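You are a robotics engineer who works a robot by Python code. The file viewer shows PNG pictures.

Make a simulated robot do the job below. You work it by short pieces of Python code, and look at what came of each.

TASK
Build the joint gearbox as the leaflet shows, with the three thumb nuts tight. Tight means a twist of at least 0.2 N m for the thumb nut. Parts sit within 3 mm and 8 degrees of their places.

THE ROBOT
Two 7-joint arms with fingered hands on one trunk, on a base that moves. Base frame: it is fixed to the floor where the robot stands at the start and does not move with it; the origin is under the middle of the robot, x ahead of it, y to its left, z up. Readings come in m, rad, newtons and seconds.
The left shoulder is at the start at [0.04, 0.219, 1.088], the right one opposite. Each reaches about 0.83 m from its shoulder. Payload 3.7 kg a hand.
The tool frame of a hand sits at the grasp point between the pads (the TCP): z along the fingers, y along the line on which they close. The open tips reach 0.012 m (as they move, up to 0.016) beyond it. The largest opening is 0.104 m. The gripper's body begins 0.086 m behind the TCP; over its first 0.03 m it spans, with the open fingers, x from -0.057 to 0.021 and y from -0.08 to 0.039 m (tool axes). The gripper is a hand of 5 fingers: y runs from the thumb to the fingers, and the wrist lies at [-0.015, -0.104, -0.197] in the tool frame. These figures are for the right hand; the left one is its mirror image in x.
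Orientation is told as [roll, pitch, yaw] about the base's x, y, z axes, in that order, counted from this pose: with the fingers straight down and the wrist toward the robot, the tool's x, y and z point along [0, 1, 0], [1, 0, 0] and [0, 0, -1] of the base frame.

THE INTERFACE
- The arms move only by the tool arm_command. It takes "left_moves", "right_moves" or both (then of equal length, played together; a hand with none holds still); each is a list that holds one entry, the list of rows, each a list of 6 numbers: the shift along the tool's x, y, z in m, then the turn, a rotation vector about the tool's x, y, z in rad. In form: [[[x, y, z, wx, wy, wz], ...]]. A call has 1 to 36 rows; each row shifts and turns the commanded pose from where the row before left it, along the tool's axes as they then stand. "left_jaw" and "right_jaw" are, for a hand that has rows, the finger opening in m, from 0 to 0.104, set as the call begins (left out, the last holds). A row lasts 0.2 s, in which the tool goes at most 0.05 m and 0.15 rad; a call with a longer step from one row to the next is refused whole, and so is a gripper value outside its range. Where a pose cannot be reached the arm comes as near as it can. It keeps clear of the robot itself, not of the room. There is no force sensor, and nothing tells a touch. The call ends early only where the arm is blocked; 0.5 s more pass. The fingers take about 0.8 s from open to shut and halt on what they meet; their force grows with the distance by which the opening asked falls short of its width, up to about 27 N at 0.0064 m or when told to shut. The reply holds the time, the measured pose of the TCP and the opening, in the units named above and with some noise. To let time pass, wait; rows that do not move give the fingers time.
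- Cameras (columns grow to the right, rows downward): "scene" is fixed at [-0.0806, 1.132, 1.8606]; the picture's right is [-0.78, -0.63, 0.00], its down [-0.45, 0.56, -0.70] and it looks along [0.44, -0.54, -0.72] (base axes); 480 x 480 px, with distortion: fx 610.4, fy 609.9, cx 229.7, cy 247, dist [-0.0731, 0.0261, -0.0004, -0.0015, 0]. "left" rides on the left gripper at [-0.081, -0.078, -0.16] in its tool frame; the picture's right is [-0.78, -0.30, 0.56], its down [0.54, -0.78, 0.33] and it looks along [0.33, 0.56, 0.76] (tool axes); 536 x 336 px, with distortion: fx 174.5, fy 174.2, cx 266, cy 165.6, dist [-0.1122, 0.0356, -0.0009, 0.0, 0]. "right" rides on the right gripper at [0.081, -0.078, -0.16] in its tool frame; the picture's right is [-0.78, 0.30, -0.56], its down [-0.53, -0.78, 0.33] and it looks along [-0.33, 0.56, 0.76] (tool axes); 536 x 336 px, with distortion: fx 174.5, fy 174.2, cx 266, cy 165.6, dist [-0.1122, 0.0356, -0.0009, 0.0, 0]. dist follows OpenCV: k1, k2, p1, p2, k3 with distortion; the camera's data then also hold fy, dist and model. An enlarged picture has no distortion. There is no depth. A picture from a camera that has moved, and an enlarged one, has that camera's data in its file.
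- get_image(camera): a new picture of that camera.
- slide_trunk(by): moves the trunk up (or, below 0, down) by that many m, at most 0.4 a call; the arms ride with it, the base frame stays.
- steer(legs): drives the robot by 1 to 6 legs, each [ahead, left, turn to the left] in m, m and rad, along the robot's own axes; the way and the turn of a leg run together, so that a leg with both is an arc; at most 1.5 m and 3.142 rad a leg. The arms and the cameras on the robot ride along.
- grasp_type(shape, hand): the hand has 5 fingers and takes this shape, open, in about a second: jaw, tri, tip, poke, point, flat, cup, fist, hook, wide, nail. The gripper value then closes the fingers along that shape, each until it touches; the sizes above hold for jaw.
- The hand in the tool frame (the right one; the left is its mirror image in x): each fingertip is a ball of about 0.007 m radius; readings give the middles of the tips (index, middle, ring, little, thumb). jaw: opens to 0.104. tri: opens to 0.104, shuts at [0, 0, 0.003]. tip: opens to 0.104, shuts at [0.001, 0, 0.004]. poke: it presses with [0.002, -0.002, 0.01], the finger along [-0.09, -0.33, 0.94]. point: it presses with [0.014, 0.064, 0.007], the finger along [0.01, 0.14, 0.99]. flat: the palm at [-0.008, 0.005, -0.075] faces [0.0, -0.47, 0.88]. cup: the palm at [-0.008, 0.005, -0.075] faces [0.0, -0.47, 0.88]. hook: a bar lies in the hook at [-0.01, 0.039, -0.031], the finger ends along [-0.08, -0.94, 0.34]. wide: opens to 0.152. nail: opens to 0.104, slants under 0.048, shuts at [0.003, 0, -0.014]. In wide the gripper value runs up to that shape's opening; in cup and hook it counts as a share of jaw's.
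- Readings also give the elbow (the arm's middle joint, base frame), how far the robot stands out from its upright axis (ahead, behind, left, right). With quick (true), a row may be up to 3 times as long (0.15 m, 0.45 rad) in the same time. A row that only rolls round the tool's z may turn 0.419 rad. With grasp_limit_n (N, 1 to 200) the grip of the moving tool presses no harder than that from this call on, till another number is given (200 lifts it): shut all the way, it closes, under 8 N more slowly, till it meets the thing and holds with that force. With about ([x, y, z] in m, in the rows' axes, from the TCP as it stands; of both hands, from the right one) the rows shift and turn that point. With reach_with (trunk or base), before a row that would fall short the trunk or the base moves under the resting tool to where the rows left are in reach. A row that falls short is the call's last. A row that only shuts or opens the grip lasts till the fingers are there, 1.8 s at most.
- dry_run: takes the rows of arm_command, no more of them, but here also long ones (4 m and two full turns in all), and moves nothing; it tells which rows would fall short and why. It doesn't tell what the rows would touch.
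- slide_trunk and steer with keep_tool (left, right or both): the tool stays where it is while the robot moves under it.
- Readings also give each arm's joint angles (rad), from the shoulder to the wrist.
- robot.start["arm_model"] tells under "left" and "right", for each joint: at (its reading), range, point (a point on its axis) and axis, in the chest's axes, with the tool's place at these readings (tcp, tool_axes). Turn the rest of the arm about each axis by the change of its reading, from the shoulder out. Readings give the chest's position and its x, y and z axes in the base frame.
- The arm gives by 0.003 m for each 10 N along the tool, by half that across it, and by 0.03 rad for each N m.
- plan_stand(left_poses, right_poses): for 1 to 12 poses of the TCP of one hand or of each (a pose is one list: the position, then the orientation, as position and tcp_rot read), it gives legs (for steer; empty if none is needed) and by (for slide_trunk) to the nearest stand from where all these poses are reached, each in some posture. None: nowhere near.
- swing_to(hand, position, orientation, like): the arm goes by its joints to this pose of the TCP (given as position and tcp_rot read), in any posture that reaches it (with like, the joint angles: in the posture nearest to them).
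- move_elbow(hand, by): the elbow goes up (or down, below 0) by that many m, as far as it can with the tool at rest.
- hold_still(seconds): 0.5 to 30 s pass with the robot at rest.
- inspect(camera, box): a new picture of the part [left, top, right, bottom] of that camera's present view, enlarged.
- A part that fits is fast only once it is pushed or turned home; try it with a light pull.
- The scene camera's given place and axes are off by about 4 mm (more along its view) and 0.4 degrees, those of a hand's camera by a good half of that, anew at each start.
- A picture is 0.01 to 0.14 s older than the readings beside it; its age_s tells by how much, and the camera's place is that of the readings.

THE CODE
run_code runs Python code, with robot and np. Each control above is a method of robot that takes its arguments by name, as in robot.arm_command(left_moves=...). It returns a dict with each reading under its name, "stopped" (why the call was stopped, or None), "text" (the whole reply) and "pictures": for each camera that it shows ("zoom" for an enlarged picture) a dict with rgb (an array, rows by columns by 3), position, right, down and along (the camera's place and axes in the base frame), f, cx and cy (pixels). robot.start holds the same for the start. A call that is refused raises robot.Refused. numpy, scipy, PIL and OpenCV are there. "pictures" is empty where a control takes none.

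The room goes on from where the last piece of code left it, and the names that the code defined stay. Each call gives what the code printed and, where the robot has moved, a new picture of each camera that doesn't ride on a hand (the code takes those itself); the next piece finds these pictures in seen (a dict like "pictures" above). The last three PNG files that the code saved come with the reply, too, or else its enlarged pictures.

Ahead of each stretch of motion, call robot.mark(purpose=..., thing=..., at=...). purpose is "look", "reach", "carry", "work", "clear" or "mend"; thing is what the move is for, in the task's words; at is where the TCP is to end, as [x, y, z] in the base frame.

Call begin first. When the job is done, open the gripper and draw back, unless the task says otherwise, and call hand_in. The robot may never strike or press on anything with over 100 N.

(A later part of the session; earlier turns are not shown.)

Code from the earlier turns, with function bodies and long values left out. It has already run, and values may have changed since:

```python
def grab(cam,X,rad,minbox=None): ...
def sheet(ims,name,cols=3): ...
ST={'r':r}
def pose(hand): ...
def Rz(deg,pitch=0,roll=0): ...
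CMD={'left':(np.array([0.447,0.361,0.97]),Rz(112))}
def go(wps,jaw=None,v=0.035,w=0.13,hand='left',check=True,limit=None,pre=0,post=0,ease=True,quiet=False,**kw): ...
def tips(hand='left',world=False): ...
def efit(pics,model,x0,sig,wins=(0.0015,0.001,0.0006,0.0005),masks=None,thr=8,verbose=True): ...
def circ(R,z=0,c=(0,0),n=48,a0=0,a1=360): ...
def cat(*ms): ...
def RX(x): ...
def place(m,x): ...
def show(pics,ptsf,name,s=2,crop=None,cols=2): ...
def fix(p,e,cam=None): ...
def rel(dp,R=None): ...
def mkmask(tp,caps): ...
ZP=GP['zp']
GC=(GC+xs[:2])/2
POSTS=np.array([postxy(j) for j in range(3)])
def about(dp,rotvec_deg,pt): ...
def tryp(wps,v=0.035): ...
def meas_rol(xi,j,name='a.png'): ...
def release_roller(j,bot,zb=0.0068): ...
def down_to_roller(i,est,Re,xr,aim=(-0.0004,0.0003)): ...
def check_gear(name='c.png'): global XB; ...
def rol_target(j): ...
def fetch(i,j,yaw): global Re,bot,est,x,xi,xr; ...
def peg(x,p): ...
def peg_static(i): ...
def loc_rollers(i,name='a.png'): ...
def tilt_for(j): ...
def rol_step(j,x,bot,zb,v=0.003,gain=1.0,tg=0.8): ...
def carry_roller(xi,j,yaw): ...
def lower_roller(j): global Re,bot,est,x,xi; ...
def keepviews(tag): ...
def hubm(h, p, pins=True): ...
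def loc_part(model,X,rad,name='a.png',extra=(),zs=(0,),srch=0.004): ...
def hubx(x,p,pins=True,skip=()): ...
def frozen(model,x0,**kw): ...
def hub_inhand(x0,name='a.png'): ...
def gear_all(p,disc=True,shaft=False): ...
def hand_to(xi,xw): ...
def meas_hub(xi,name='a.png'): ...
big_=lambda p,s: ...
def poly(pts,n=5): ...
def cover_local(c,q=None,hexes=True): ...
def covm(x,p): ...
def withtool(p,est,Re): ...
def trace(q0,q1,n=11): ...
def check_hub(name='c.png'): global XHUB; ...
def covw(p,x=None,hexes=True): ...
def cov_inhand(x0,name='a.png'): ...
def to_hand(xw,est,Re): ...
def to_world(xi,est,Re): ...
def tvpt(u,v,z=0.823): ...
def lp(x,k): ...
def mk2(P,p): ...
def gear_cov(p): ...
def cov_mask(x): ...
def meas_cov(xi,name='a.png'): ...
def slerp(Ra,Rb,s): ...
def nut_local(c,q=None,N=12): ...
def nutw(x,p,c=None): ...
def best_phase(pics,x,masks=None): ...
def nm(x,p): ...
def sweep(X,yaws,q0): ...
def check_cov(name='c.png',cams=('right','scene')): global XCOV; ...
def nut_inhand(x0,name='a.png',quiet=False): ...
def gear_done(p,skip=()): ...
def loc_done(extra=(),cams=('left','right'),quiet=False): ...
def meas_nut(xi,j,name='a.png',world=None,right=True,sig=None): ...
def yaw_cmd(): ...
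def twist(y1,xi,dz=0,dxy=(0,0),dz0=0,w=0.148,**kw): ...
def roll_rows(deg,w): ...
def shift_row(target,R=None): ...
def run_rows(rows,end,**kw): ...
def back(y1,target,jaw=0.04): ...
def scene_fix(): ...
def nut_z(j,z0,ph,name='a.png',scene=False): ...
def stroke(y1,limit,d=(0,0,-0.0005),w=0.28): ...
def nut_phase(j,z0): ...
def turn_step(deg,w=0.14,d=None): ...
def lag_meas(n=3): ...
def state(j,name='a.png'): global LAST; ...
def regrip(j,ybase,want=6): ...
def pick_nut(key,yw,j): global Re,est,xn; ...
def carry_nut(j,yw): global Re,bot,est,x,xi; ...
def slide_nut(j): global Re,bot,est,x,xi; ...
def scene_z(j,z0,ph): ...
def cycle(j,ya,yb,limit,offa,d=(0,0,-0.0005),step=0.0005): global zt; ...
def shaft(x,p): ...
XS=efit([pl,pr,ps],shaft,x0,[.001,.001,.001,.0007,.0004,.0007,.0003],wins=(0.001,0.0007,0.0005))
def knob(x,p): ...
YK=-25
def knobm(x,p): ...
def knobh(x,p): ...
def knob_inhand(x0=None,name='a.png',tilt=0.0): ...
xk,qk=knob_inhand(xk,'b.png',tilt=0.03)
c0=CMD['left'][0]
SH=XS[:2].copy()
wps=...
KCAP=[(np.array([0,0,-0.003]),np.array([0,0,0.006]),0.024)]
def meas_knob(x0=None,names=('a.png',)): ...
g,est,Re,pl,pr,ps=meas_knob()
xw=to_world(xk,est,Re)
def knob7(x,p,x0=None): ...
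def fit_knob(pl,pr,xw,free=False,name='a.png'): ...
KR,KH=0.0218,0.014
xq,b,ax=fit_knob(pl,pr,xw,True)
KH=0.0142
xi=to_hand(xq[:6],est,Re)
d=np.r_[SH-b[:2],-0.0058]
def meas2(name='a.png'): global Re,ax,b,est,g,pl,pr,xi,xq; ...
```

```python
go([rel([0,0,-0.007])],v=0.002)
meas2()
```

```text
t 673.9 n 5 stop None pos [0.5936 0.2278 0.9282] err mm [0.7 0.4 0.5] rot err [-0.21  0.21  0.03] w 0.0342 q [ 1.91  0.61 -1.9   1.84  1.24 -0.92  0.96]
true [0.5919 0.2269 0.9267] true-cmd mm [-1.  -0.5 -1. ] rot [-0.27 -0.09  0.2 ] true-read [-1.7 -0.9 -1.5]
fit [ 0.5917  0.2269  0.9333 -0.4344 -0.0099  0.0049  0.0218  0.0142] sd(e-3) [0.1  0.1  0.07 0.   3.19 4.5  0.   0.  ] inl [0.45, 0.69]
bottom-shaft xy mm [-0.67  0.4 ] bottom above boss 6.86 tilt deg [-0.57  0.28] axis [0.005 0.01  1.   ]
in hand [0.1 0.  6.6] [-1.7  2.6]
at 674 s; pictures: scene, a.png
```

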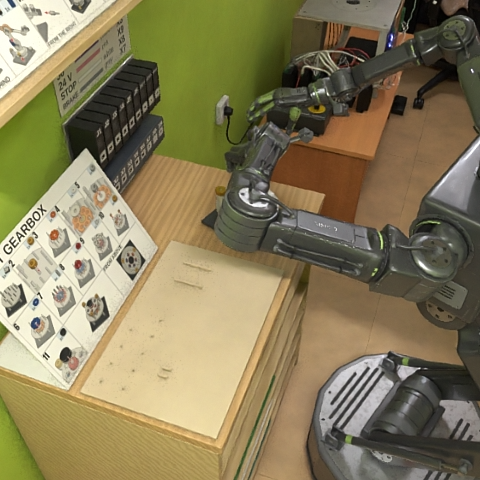

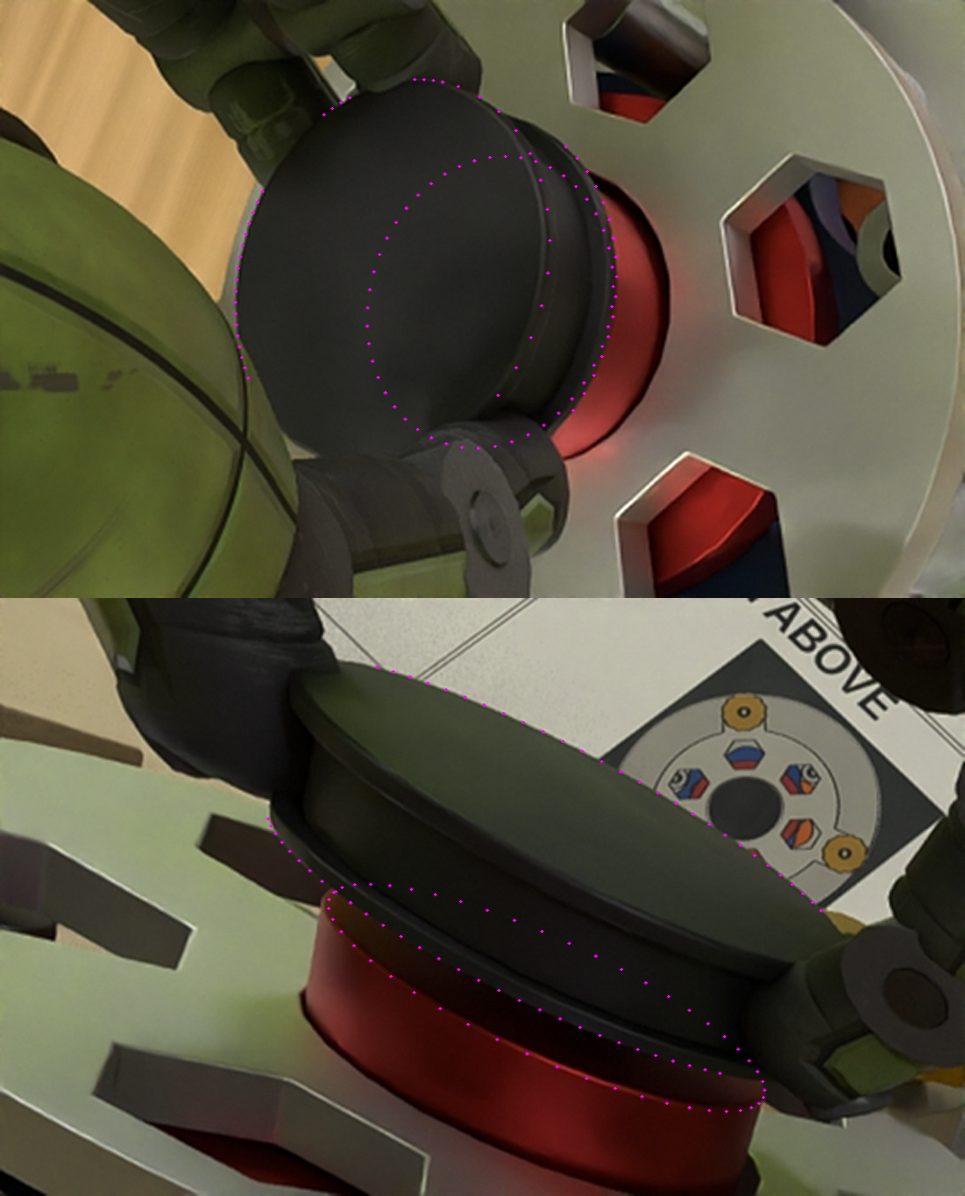

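```python
go([rel([0.0004,-0.0003,-0.007])],v=0.002)
meas2()
```

```text
t 675.0 n 5 stop None pos [0.5937 0.2272 0.923 ] err mm [0.4 0.1 2.3] rot err [-0.11  0.16  0.21] w 0.0344 q [ 1.9   0.61 -1.9   1.83  1.22 -0.92  0.96]
true [0.5932 0.2267 0.9209] true-cmd mm [-0.1 -0.4  0.2] rot [-0.35 -0.17  0.26] true-read [-0.5 -0.5 -2.1]
fit [ 0.5929  0.2269  0.9278 -0.4341  0.0054  0.0096  0.0218  0.0142] sd(e-3) [0.1  0.11 0.07 0.   3.06 4.98 0.   0.  ] inl [0.47, 0.69]
bottom-shaft xy mm [0.44 0.6 ] bottom above boss 1.3 tilt deg [0.31 0.55] axis [ 0.01  -0.005  1.   ]
in hand [-0.1  0.1  6.9] [-0.9  3.3]
at 675 s; pictures: scene, a.png
```

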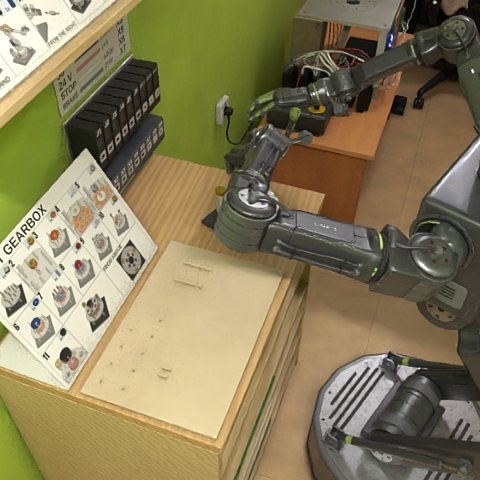

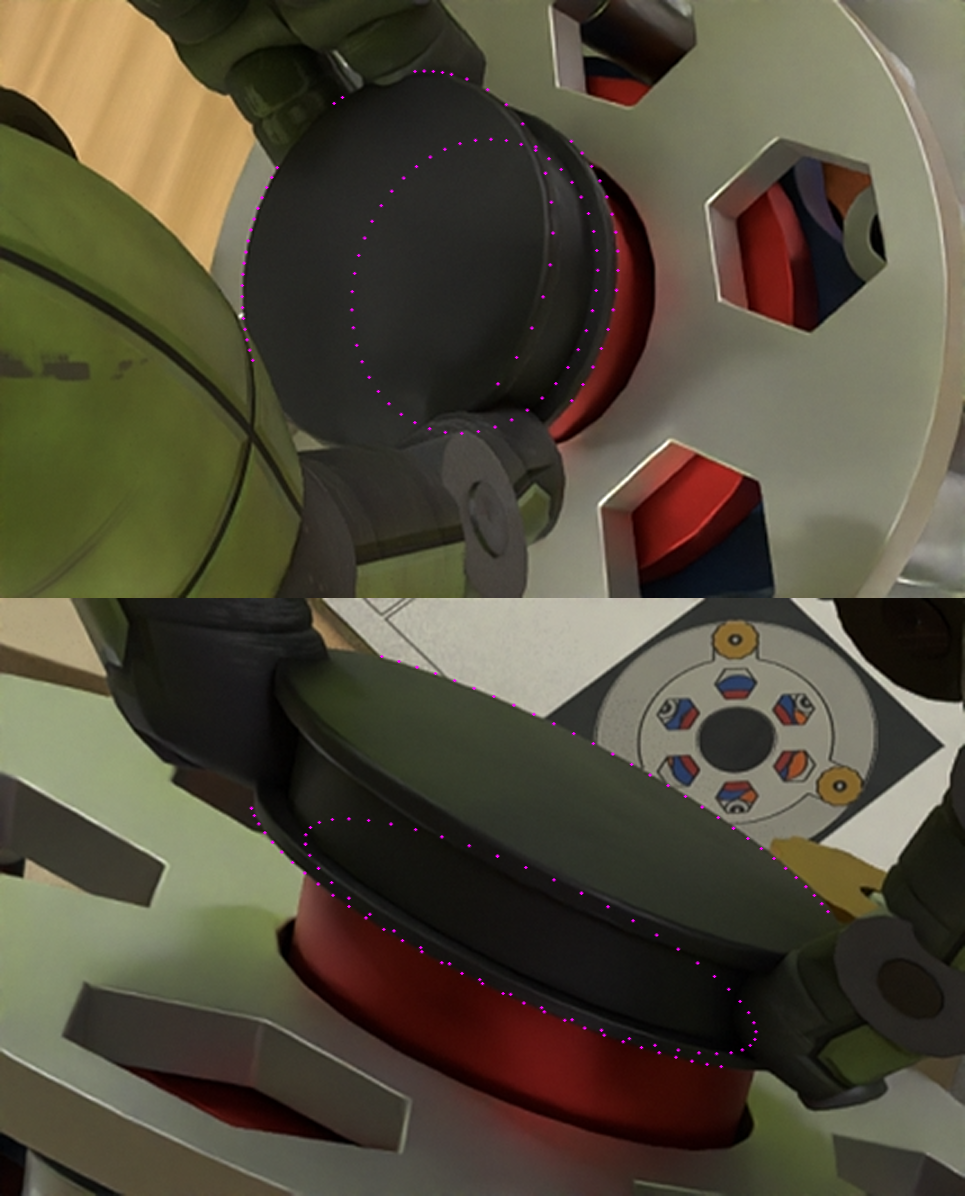

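```python
robot.mark(purpose='work',thing='black pulley',at=[float(SH[0]),float(SH[1]),0.919])
go([rel([0,0,-0.005])],v=0.0015,jaw=0.0,limit=24,post=1)
meas2()
```

```text
t 676.2 n 6 stop None pos [0.5936 0.227  0.9225] err mm [ 0.3 -0.1  6.8] rot err [-0.2  -0.3  -0.01] w 0.0318 q [ 1.89  0.61 -1.9   1.83  1.21 -0.91  0.97]
true [0.5926 0.2262 0.9202] true-cmd mm [-0.7 -0.9  4.5] rot [-0.39 -0.62  0.05] true-read [-1.  -0.8 -2.3]
fit [ 0.5925  0.2264  0.9276 -0.4382  0.0101 -0.0021  0.0218  0.0142] sd(e-3) [0.09 0.12 0.07 0.   3.09 4.94 0.   0.  ] inl [0.44, 0.66]
bottom-shaft xy mm [0.21 0.21] bottom above boss 1.17 tilt deg [ 0.58 -0.12] axis [-0.002 -0.01   1.   ]
in hand [0.2 0.3 7.4] [-0.6  3.3]
at 676 s; pictures: scene, a.png
```

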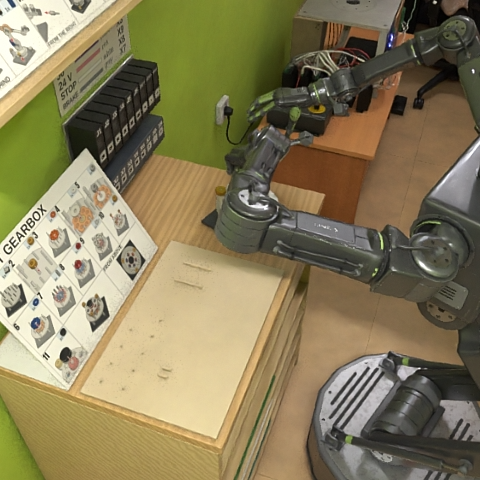

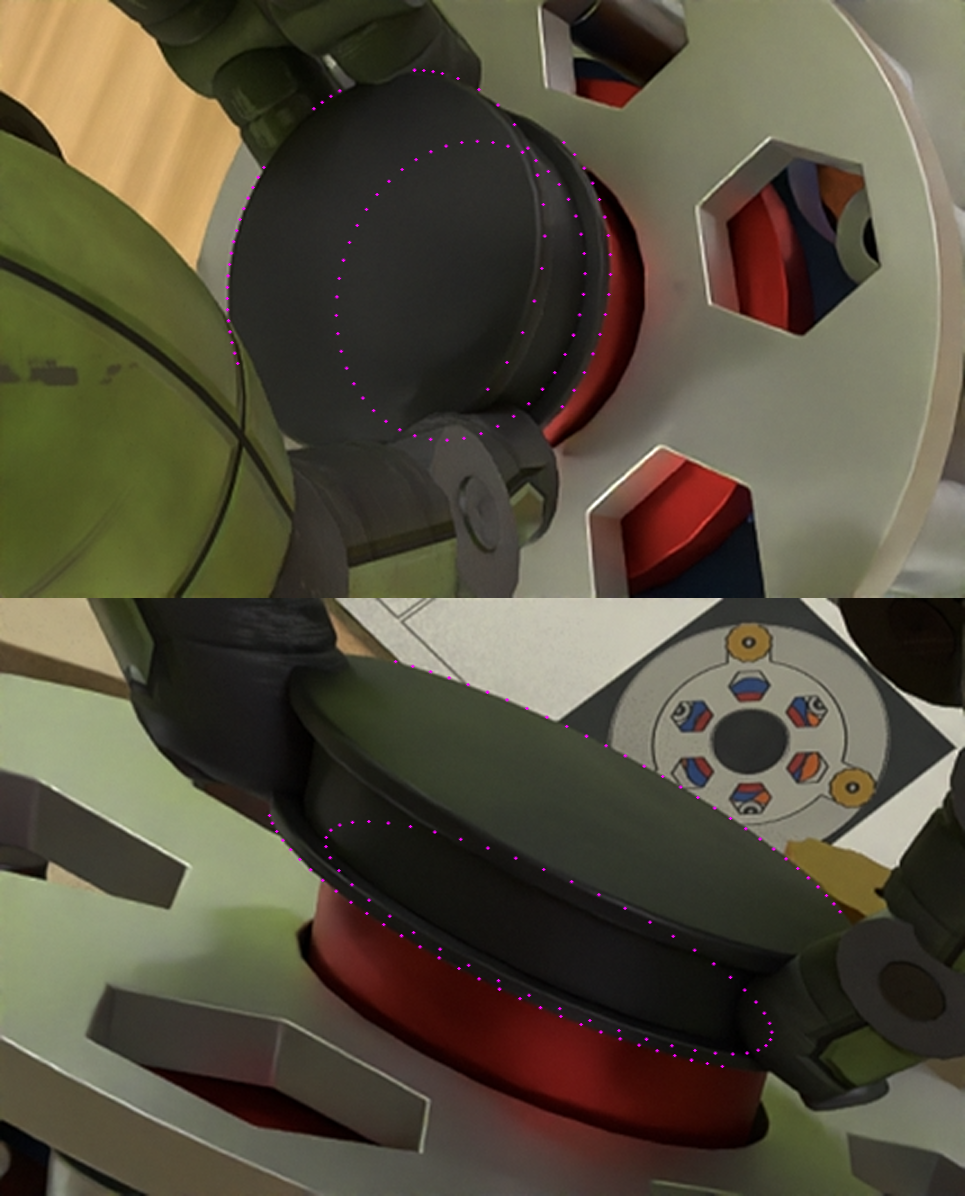

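```python
go([rel([0,0,-0.0045])],v=0.0015,post=1)
meas2()
print(tips()[[0,1,4]])
```

```text
t 677.5 n 6 stop None pos [0.5939 0.227  0.9211] err mm [ 0.6 -0.1  9.9] rot err [-0.24 -0.41 -0.01] w 0.0318 q [ 1.89  0.61 -1.9   1.83  1.21 -0.91  0.96]
true [0.5933 0.226  0.9196] true-cmd mm [-0.1 -1.   8.4] rot [-0.38 -0.61 -0.04] true-read [-0.6 -1.  -1.5]
fit [ 0.5925  0.2265  0.9276 -0.4399  0.0117 -0.0023  0.0218  0.0142] sd(e-3) [0.09 0.12 0.07 0.   3.01 4.83 0.   0.  ] inl [0.47, 0.72]
bottom-shaft xy mm [0.27 0.28] bottom above boss 1.09 tilt deg [ 0.67 -0.13] axis [-0.002 -0.012  1.   ]
in hand [-0.4  0.3  8. ] [-0.5  3.3]
[[-0.0083  0.0202  0.003 ]
 [ 0.0088  0.0229  0.0027]
 [ 0.0013 -0.0247  0.0017]]
at 678 s; pictures: scene, a.png
```

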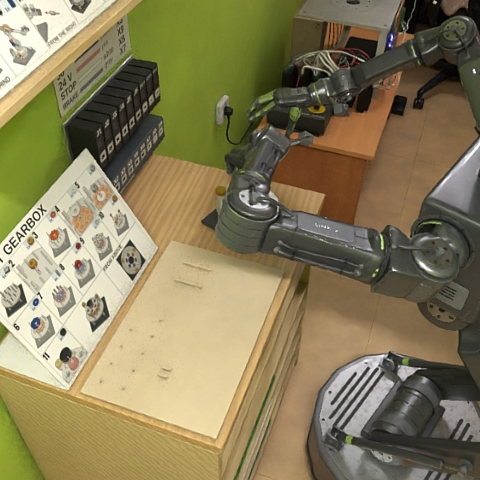

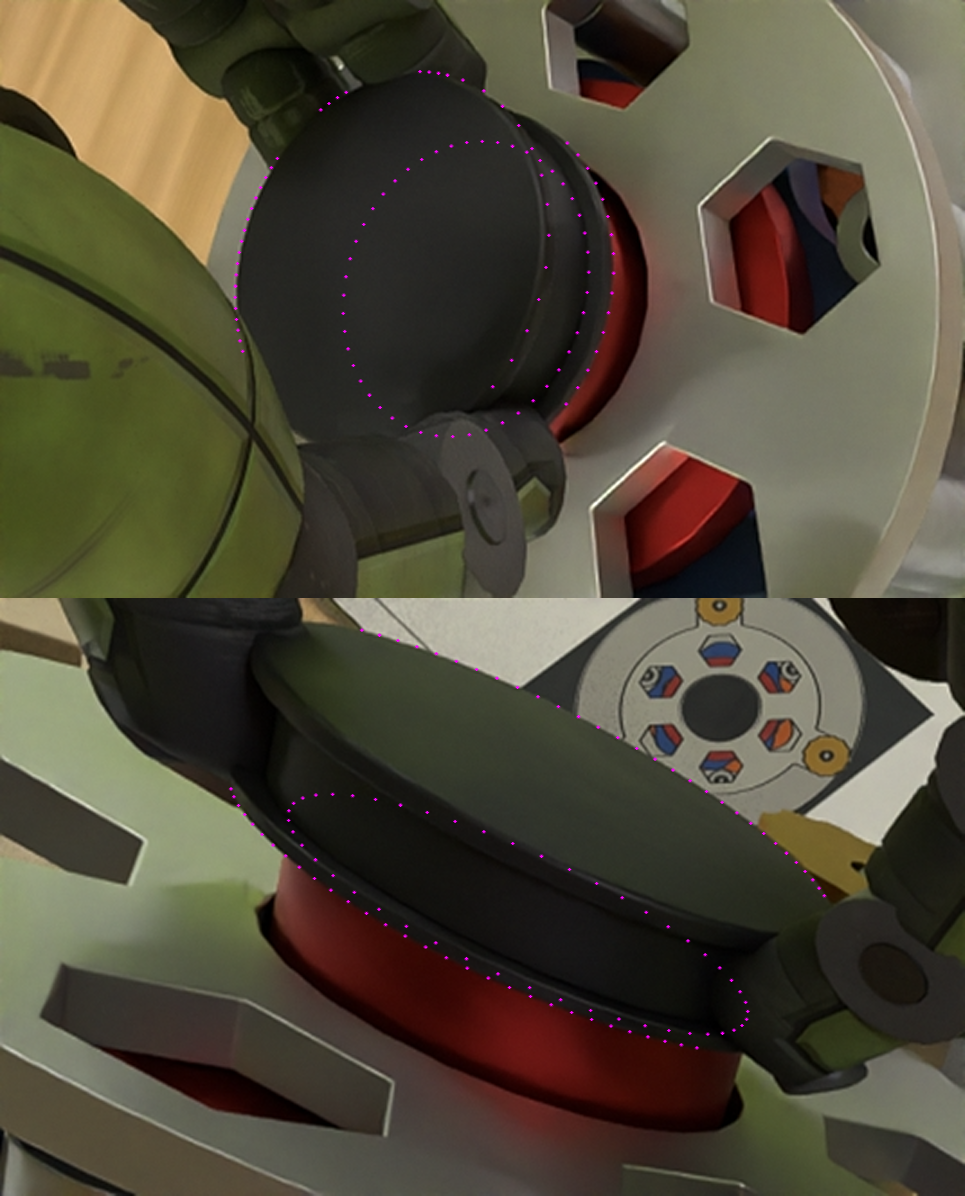

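```python
END=np.array([0.43,0.33,0.99])
robot.mark(purpose='clear',thing='black pulley',at=[float(a) for a in END])
go([rel([0,0,0.0095])],v=0.004)
c0=CMD['left'][0]
wps=[(c0+[0,0,0.03],CMD['left'][1]),(c0+[-0.03,0.02,0.065],Rz(YK)),(END,Rz(YK))]
print(tryp(wps))
run_rows([[0.0]*6],CMD['left'],left_jaw=0.066)
go(wps,v=0.03)
pr=grab('right',[GC[0],GC[1],0.89],0.085); pl=grab('left',[GC[0],GC[1],0.89],0.085); ps=grab('scene',[GC[0],GC[1],0.88],0.1)
sheet([big_(pr,1.5),big_(pl,1.5),big_(ps,1.5)],'a.png',2)
```

```text
t 678.4 n 4 stop None pos [0.5946 0.2268 0.9215] err mm [ 1.3 -0.3  0.8] rot err [-0.05  0.01  0.1 ] w 0.0318 q [ 1.89  0.61 -1.89  1.83  1.22 -0.92  0.96]
every row is in reach
t 679.9 n 1 stop None err [0.2 1.6 0.9] rot err [0.05 0.21 0.16] w 0.0654 q [ 1.89  0.61 -1.9   1.83  1.22 -0.92  0.96] [2.443, -2.793]
t 682.9 n 10 stop None pos [0.4296 0.3307 0.9889] err mm [-0.4  0.7 -1.1] rot err [-0.13  0.12  0.19] w 0.0653 q [ 2.2   1.15 -1.83  2.4   1.48 -1.16  0.89]
at 683 s; pictures: scene, a.png
```

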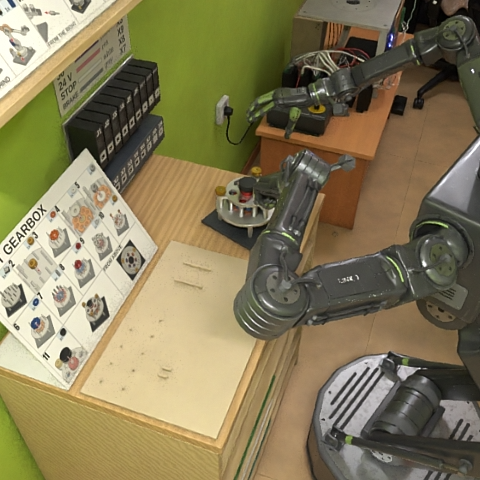

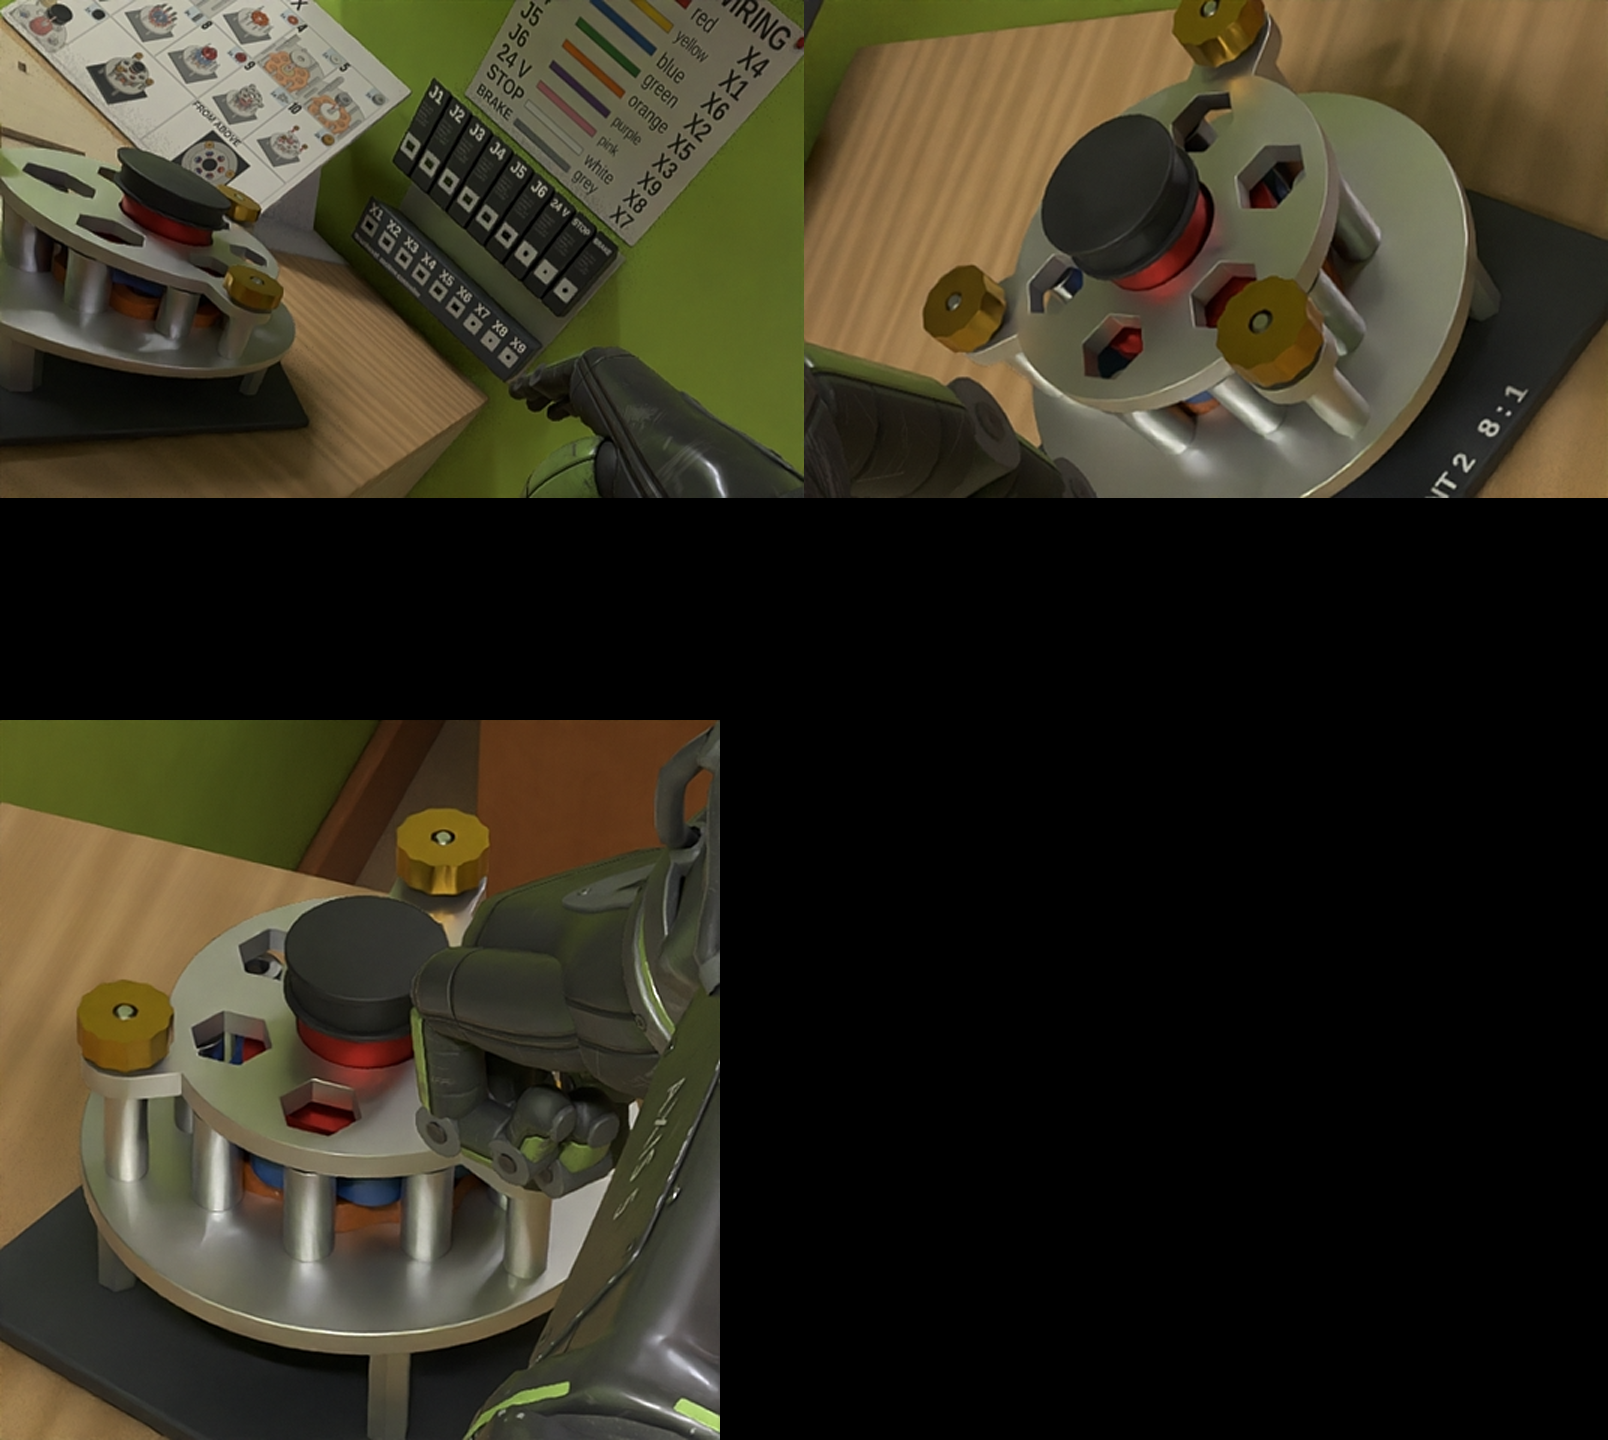

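```python
g=loc_done([]); est,Re=g['tool']; X=[SH[0],SH[1],0.918]
pl=fix(grab('left',X,0.036),g['left']); pr=fix(grab('right',X,0.036),g['right'])
xq,b,ax=fit_knob(pl,pr,np.r_[SH,0.9276,0,0,0],False,'a.png')
import inspect as _i
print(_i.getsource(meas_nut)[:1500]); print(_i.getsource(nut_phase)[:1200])
z1=robot.inspect(camera='scene',box=[65,225,165,345])['pictures']['zoom']
z2=robot.inspect(camera='scene',box=[70,230,300,460])['pictures']['zoom']
sheet([big_(z1,1.6),big_(z2,1.6)],'b.png',2)
```

```text
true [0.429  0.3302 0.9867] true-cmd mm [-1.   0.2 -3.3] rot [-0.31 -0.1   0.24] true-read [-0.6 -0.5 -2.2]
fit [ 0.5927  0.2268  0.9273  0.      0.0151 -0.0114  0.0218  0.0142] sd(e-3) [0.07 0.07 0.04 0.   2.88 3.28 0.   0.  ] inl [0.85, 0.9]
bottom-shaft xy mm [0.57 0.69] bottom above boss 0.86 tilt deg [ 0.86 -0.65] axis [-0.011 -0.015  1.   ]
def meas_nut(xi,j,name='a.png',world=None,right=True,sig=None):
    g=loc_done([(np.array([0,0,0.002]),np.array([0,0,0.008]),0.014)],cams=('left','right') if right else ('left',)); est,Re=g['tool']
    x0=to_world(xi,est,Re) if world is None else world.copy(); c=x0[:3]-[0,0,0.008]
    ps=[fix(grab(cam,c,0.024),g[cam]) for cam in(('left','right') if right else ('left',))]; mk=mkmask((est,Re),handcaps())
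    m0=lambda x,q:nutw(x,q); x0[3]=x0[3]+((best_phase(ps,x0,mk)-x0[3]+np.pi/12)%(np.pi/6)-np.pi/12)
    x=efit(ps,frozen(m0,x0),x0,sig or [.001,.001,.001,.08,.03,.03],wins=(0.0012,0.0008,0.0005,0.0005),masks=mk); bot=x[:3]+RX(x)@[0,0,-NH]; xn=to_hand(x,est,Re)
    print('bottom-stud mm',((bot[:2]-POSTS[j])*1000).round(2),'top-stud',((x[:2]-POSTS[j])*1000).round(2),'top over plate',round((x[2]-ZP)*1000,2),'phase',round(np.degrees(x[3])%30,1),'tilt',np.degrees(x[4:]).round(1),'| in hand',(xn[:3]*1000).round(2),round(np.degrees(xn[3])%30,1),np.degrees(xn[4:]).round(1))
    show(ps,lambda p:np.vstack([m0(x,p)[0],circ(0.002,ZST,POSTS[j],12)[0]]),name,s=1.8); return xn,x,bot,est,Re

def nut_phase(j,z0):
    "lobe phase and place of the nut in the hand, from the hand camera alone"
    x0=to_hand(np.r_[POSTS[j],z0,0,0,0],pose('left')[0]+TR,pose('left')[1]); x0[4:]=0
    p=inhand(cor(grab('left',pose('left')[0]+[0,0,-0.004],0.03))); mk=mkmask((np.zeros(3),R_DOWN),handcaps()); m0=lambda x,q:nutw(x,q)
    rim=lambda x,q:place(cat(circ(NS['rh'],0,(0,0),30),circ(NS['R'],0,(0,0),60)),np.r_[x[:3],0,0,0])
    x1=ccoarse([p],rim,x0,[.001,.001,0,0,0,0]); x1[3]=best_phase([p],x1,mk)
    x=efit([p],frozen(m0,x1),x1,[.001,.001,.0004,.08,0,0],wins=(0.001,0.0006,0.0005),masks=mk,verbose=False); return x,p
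at 683 s; pictures: a.png, b.png
```

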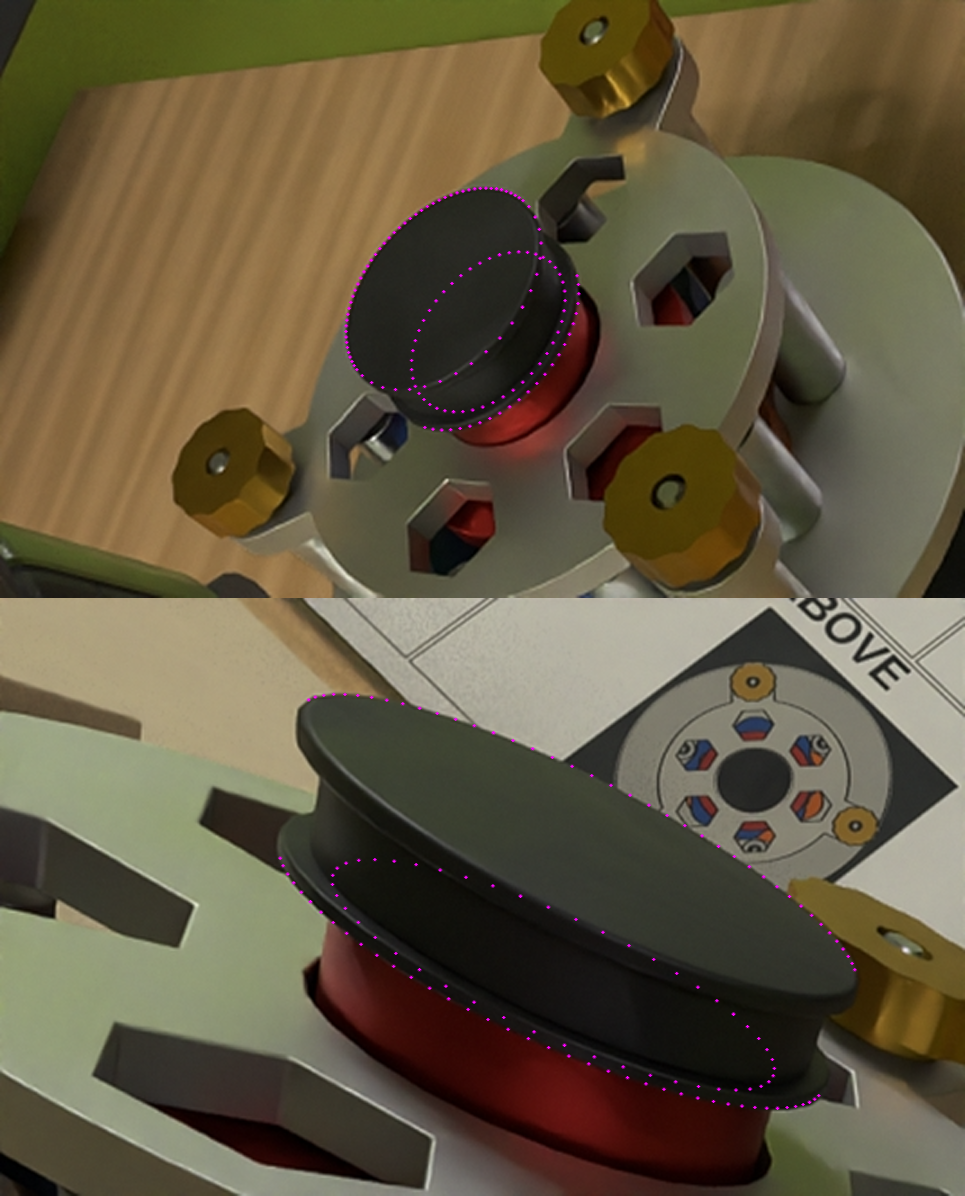

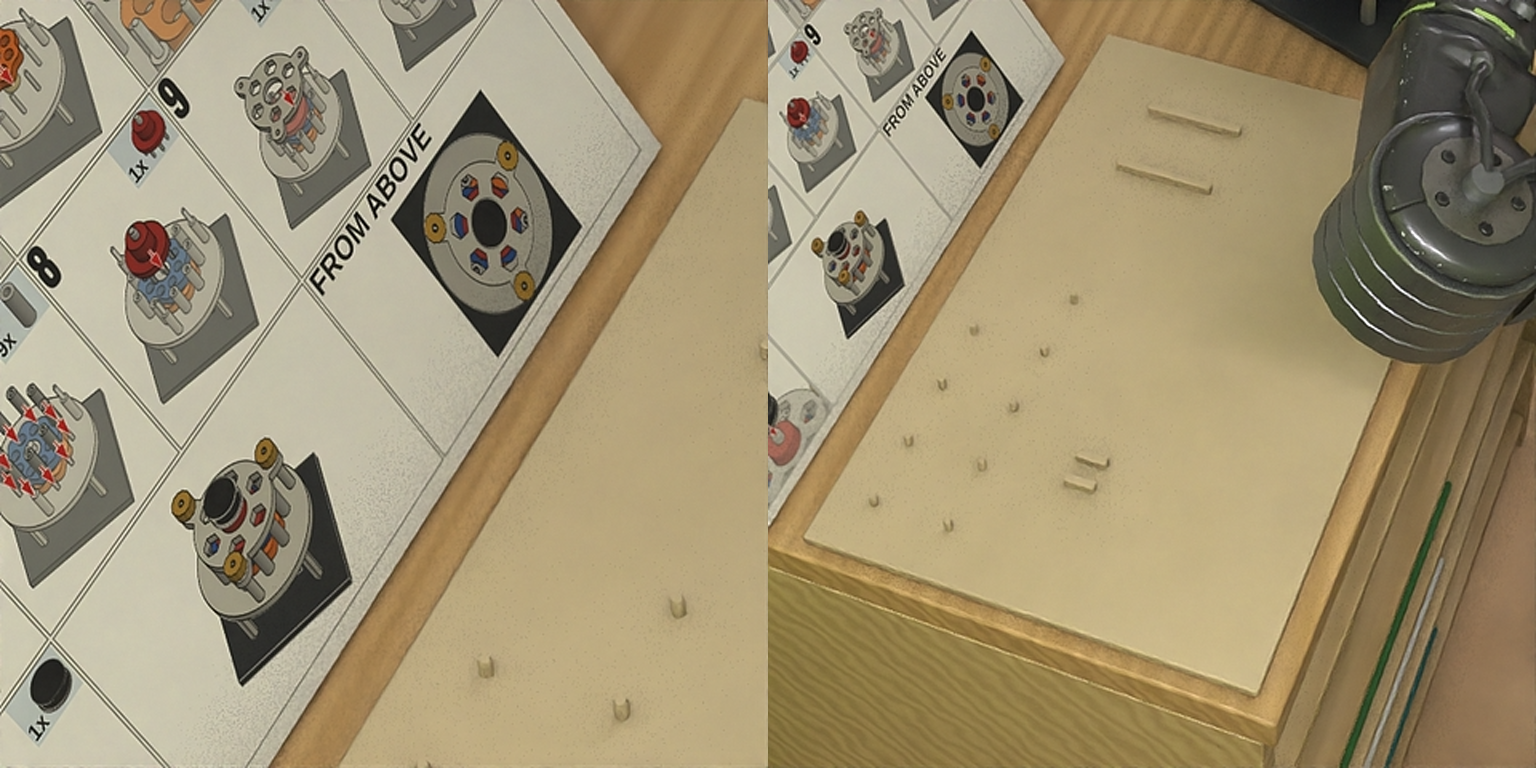

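```python
psf,es=scene_fix(); nomask=lambda P,p:np.ones(len(P),bool)
allp=[];xs=[]
for j,ph in((0,23.9),(1,9.6),(2,24.6)):
    c=np.r_[POSTS[j],0.91]; ps=[fix(grab('left',c,0.024),g['left'])]
    if j<2: ps+=[fix(grab('right',c,0.024),g['right']),fix(grab('scene',c,0.024),es)]
    x0=np.r_[POSTS[j],0.9145,np.radians(ph),0,0]
    x=efit(ps,frozen(lambda x,q:nutw(x,q),x0),x0,[.0005,.0005,.0007,.08,0,0],wins=(0.001,0.0007,0.0005),verbose=False)
    print('ABC'[j],'off stud mm',((x[:2]-POSTS[j])*1000).round(2),'top over plate',round((x[2]-ZP)*1000,2),'phase',round(np.degrees(x[3])%30,1),'was',ph)
print(ST['r']['left_gripper_width'],ST['r']['right_gripper_width'],pose('left')[0],pose('right')[0])
```

```text
A off stud mm [-0.05  0.4 ] top over plate 55.93 phase 24.2 was 23.9
B off stud mm [-0.65  0.53] top over plate 56.08 phase 9.9 was 9.6
C off stud mm [-0.28  0.23] top over plate 55.72 phase 24.7 was 24.6
0.0653 0.1038 [0.4296 0.3307 0.9889] [0.6925 0.0071 0.9239]
at 683 s; pictures: 2835_zoom.png, 2837_zoom.png, 2839_zoom.png
```

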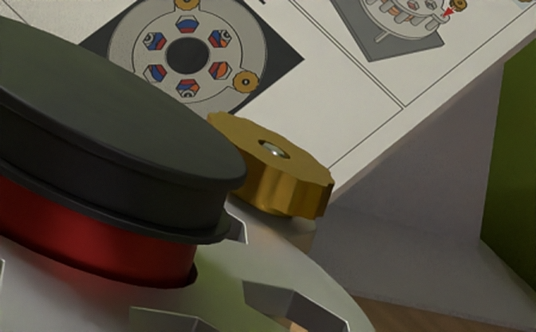

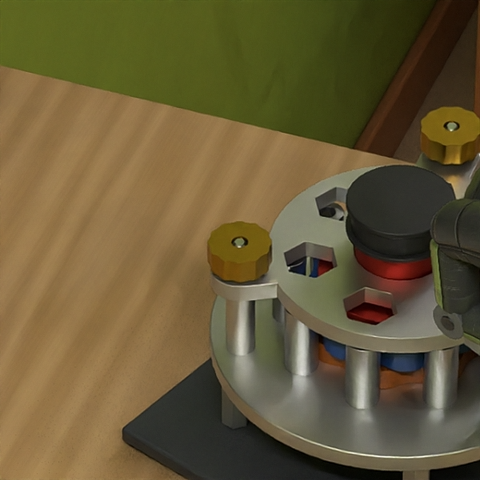

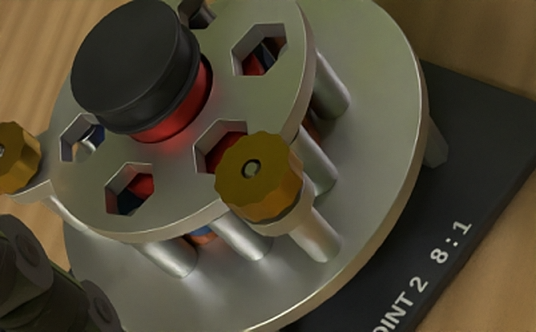

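Request:
hand_in()

```text
Handed in.
```

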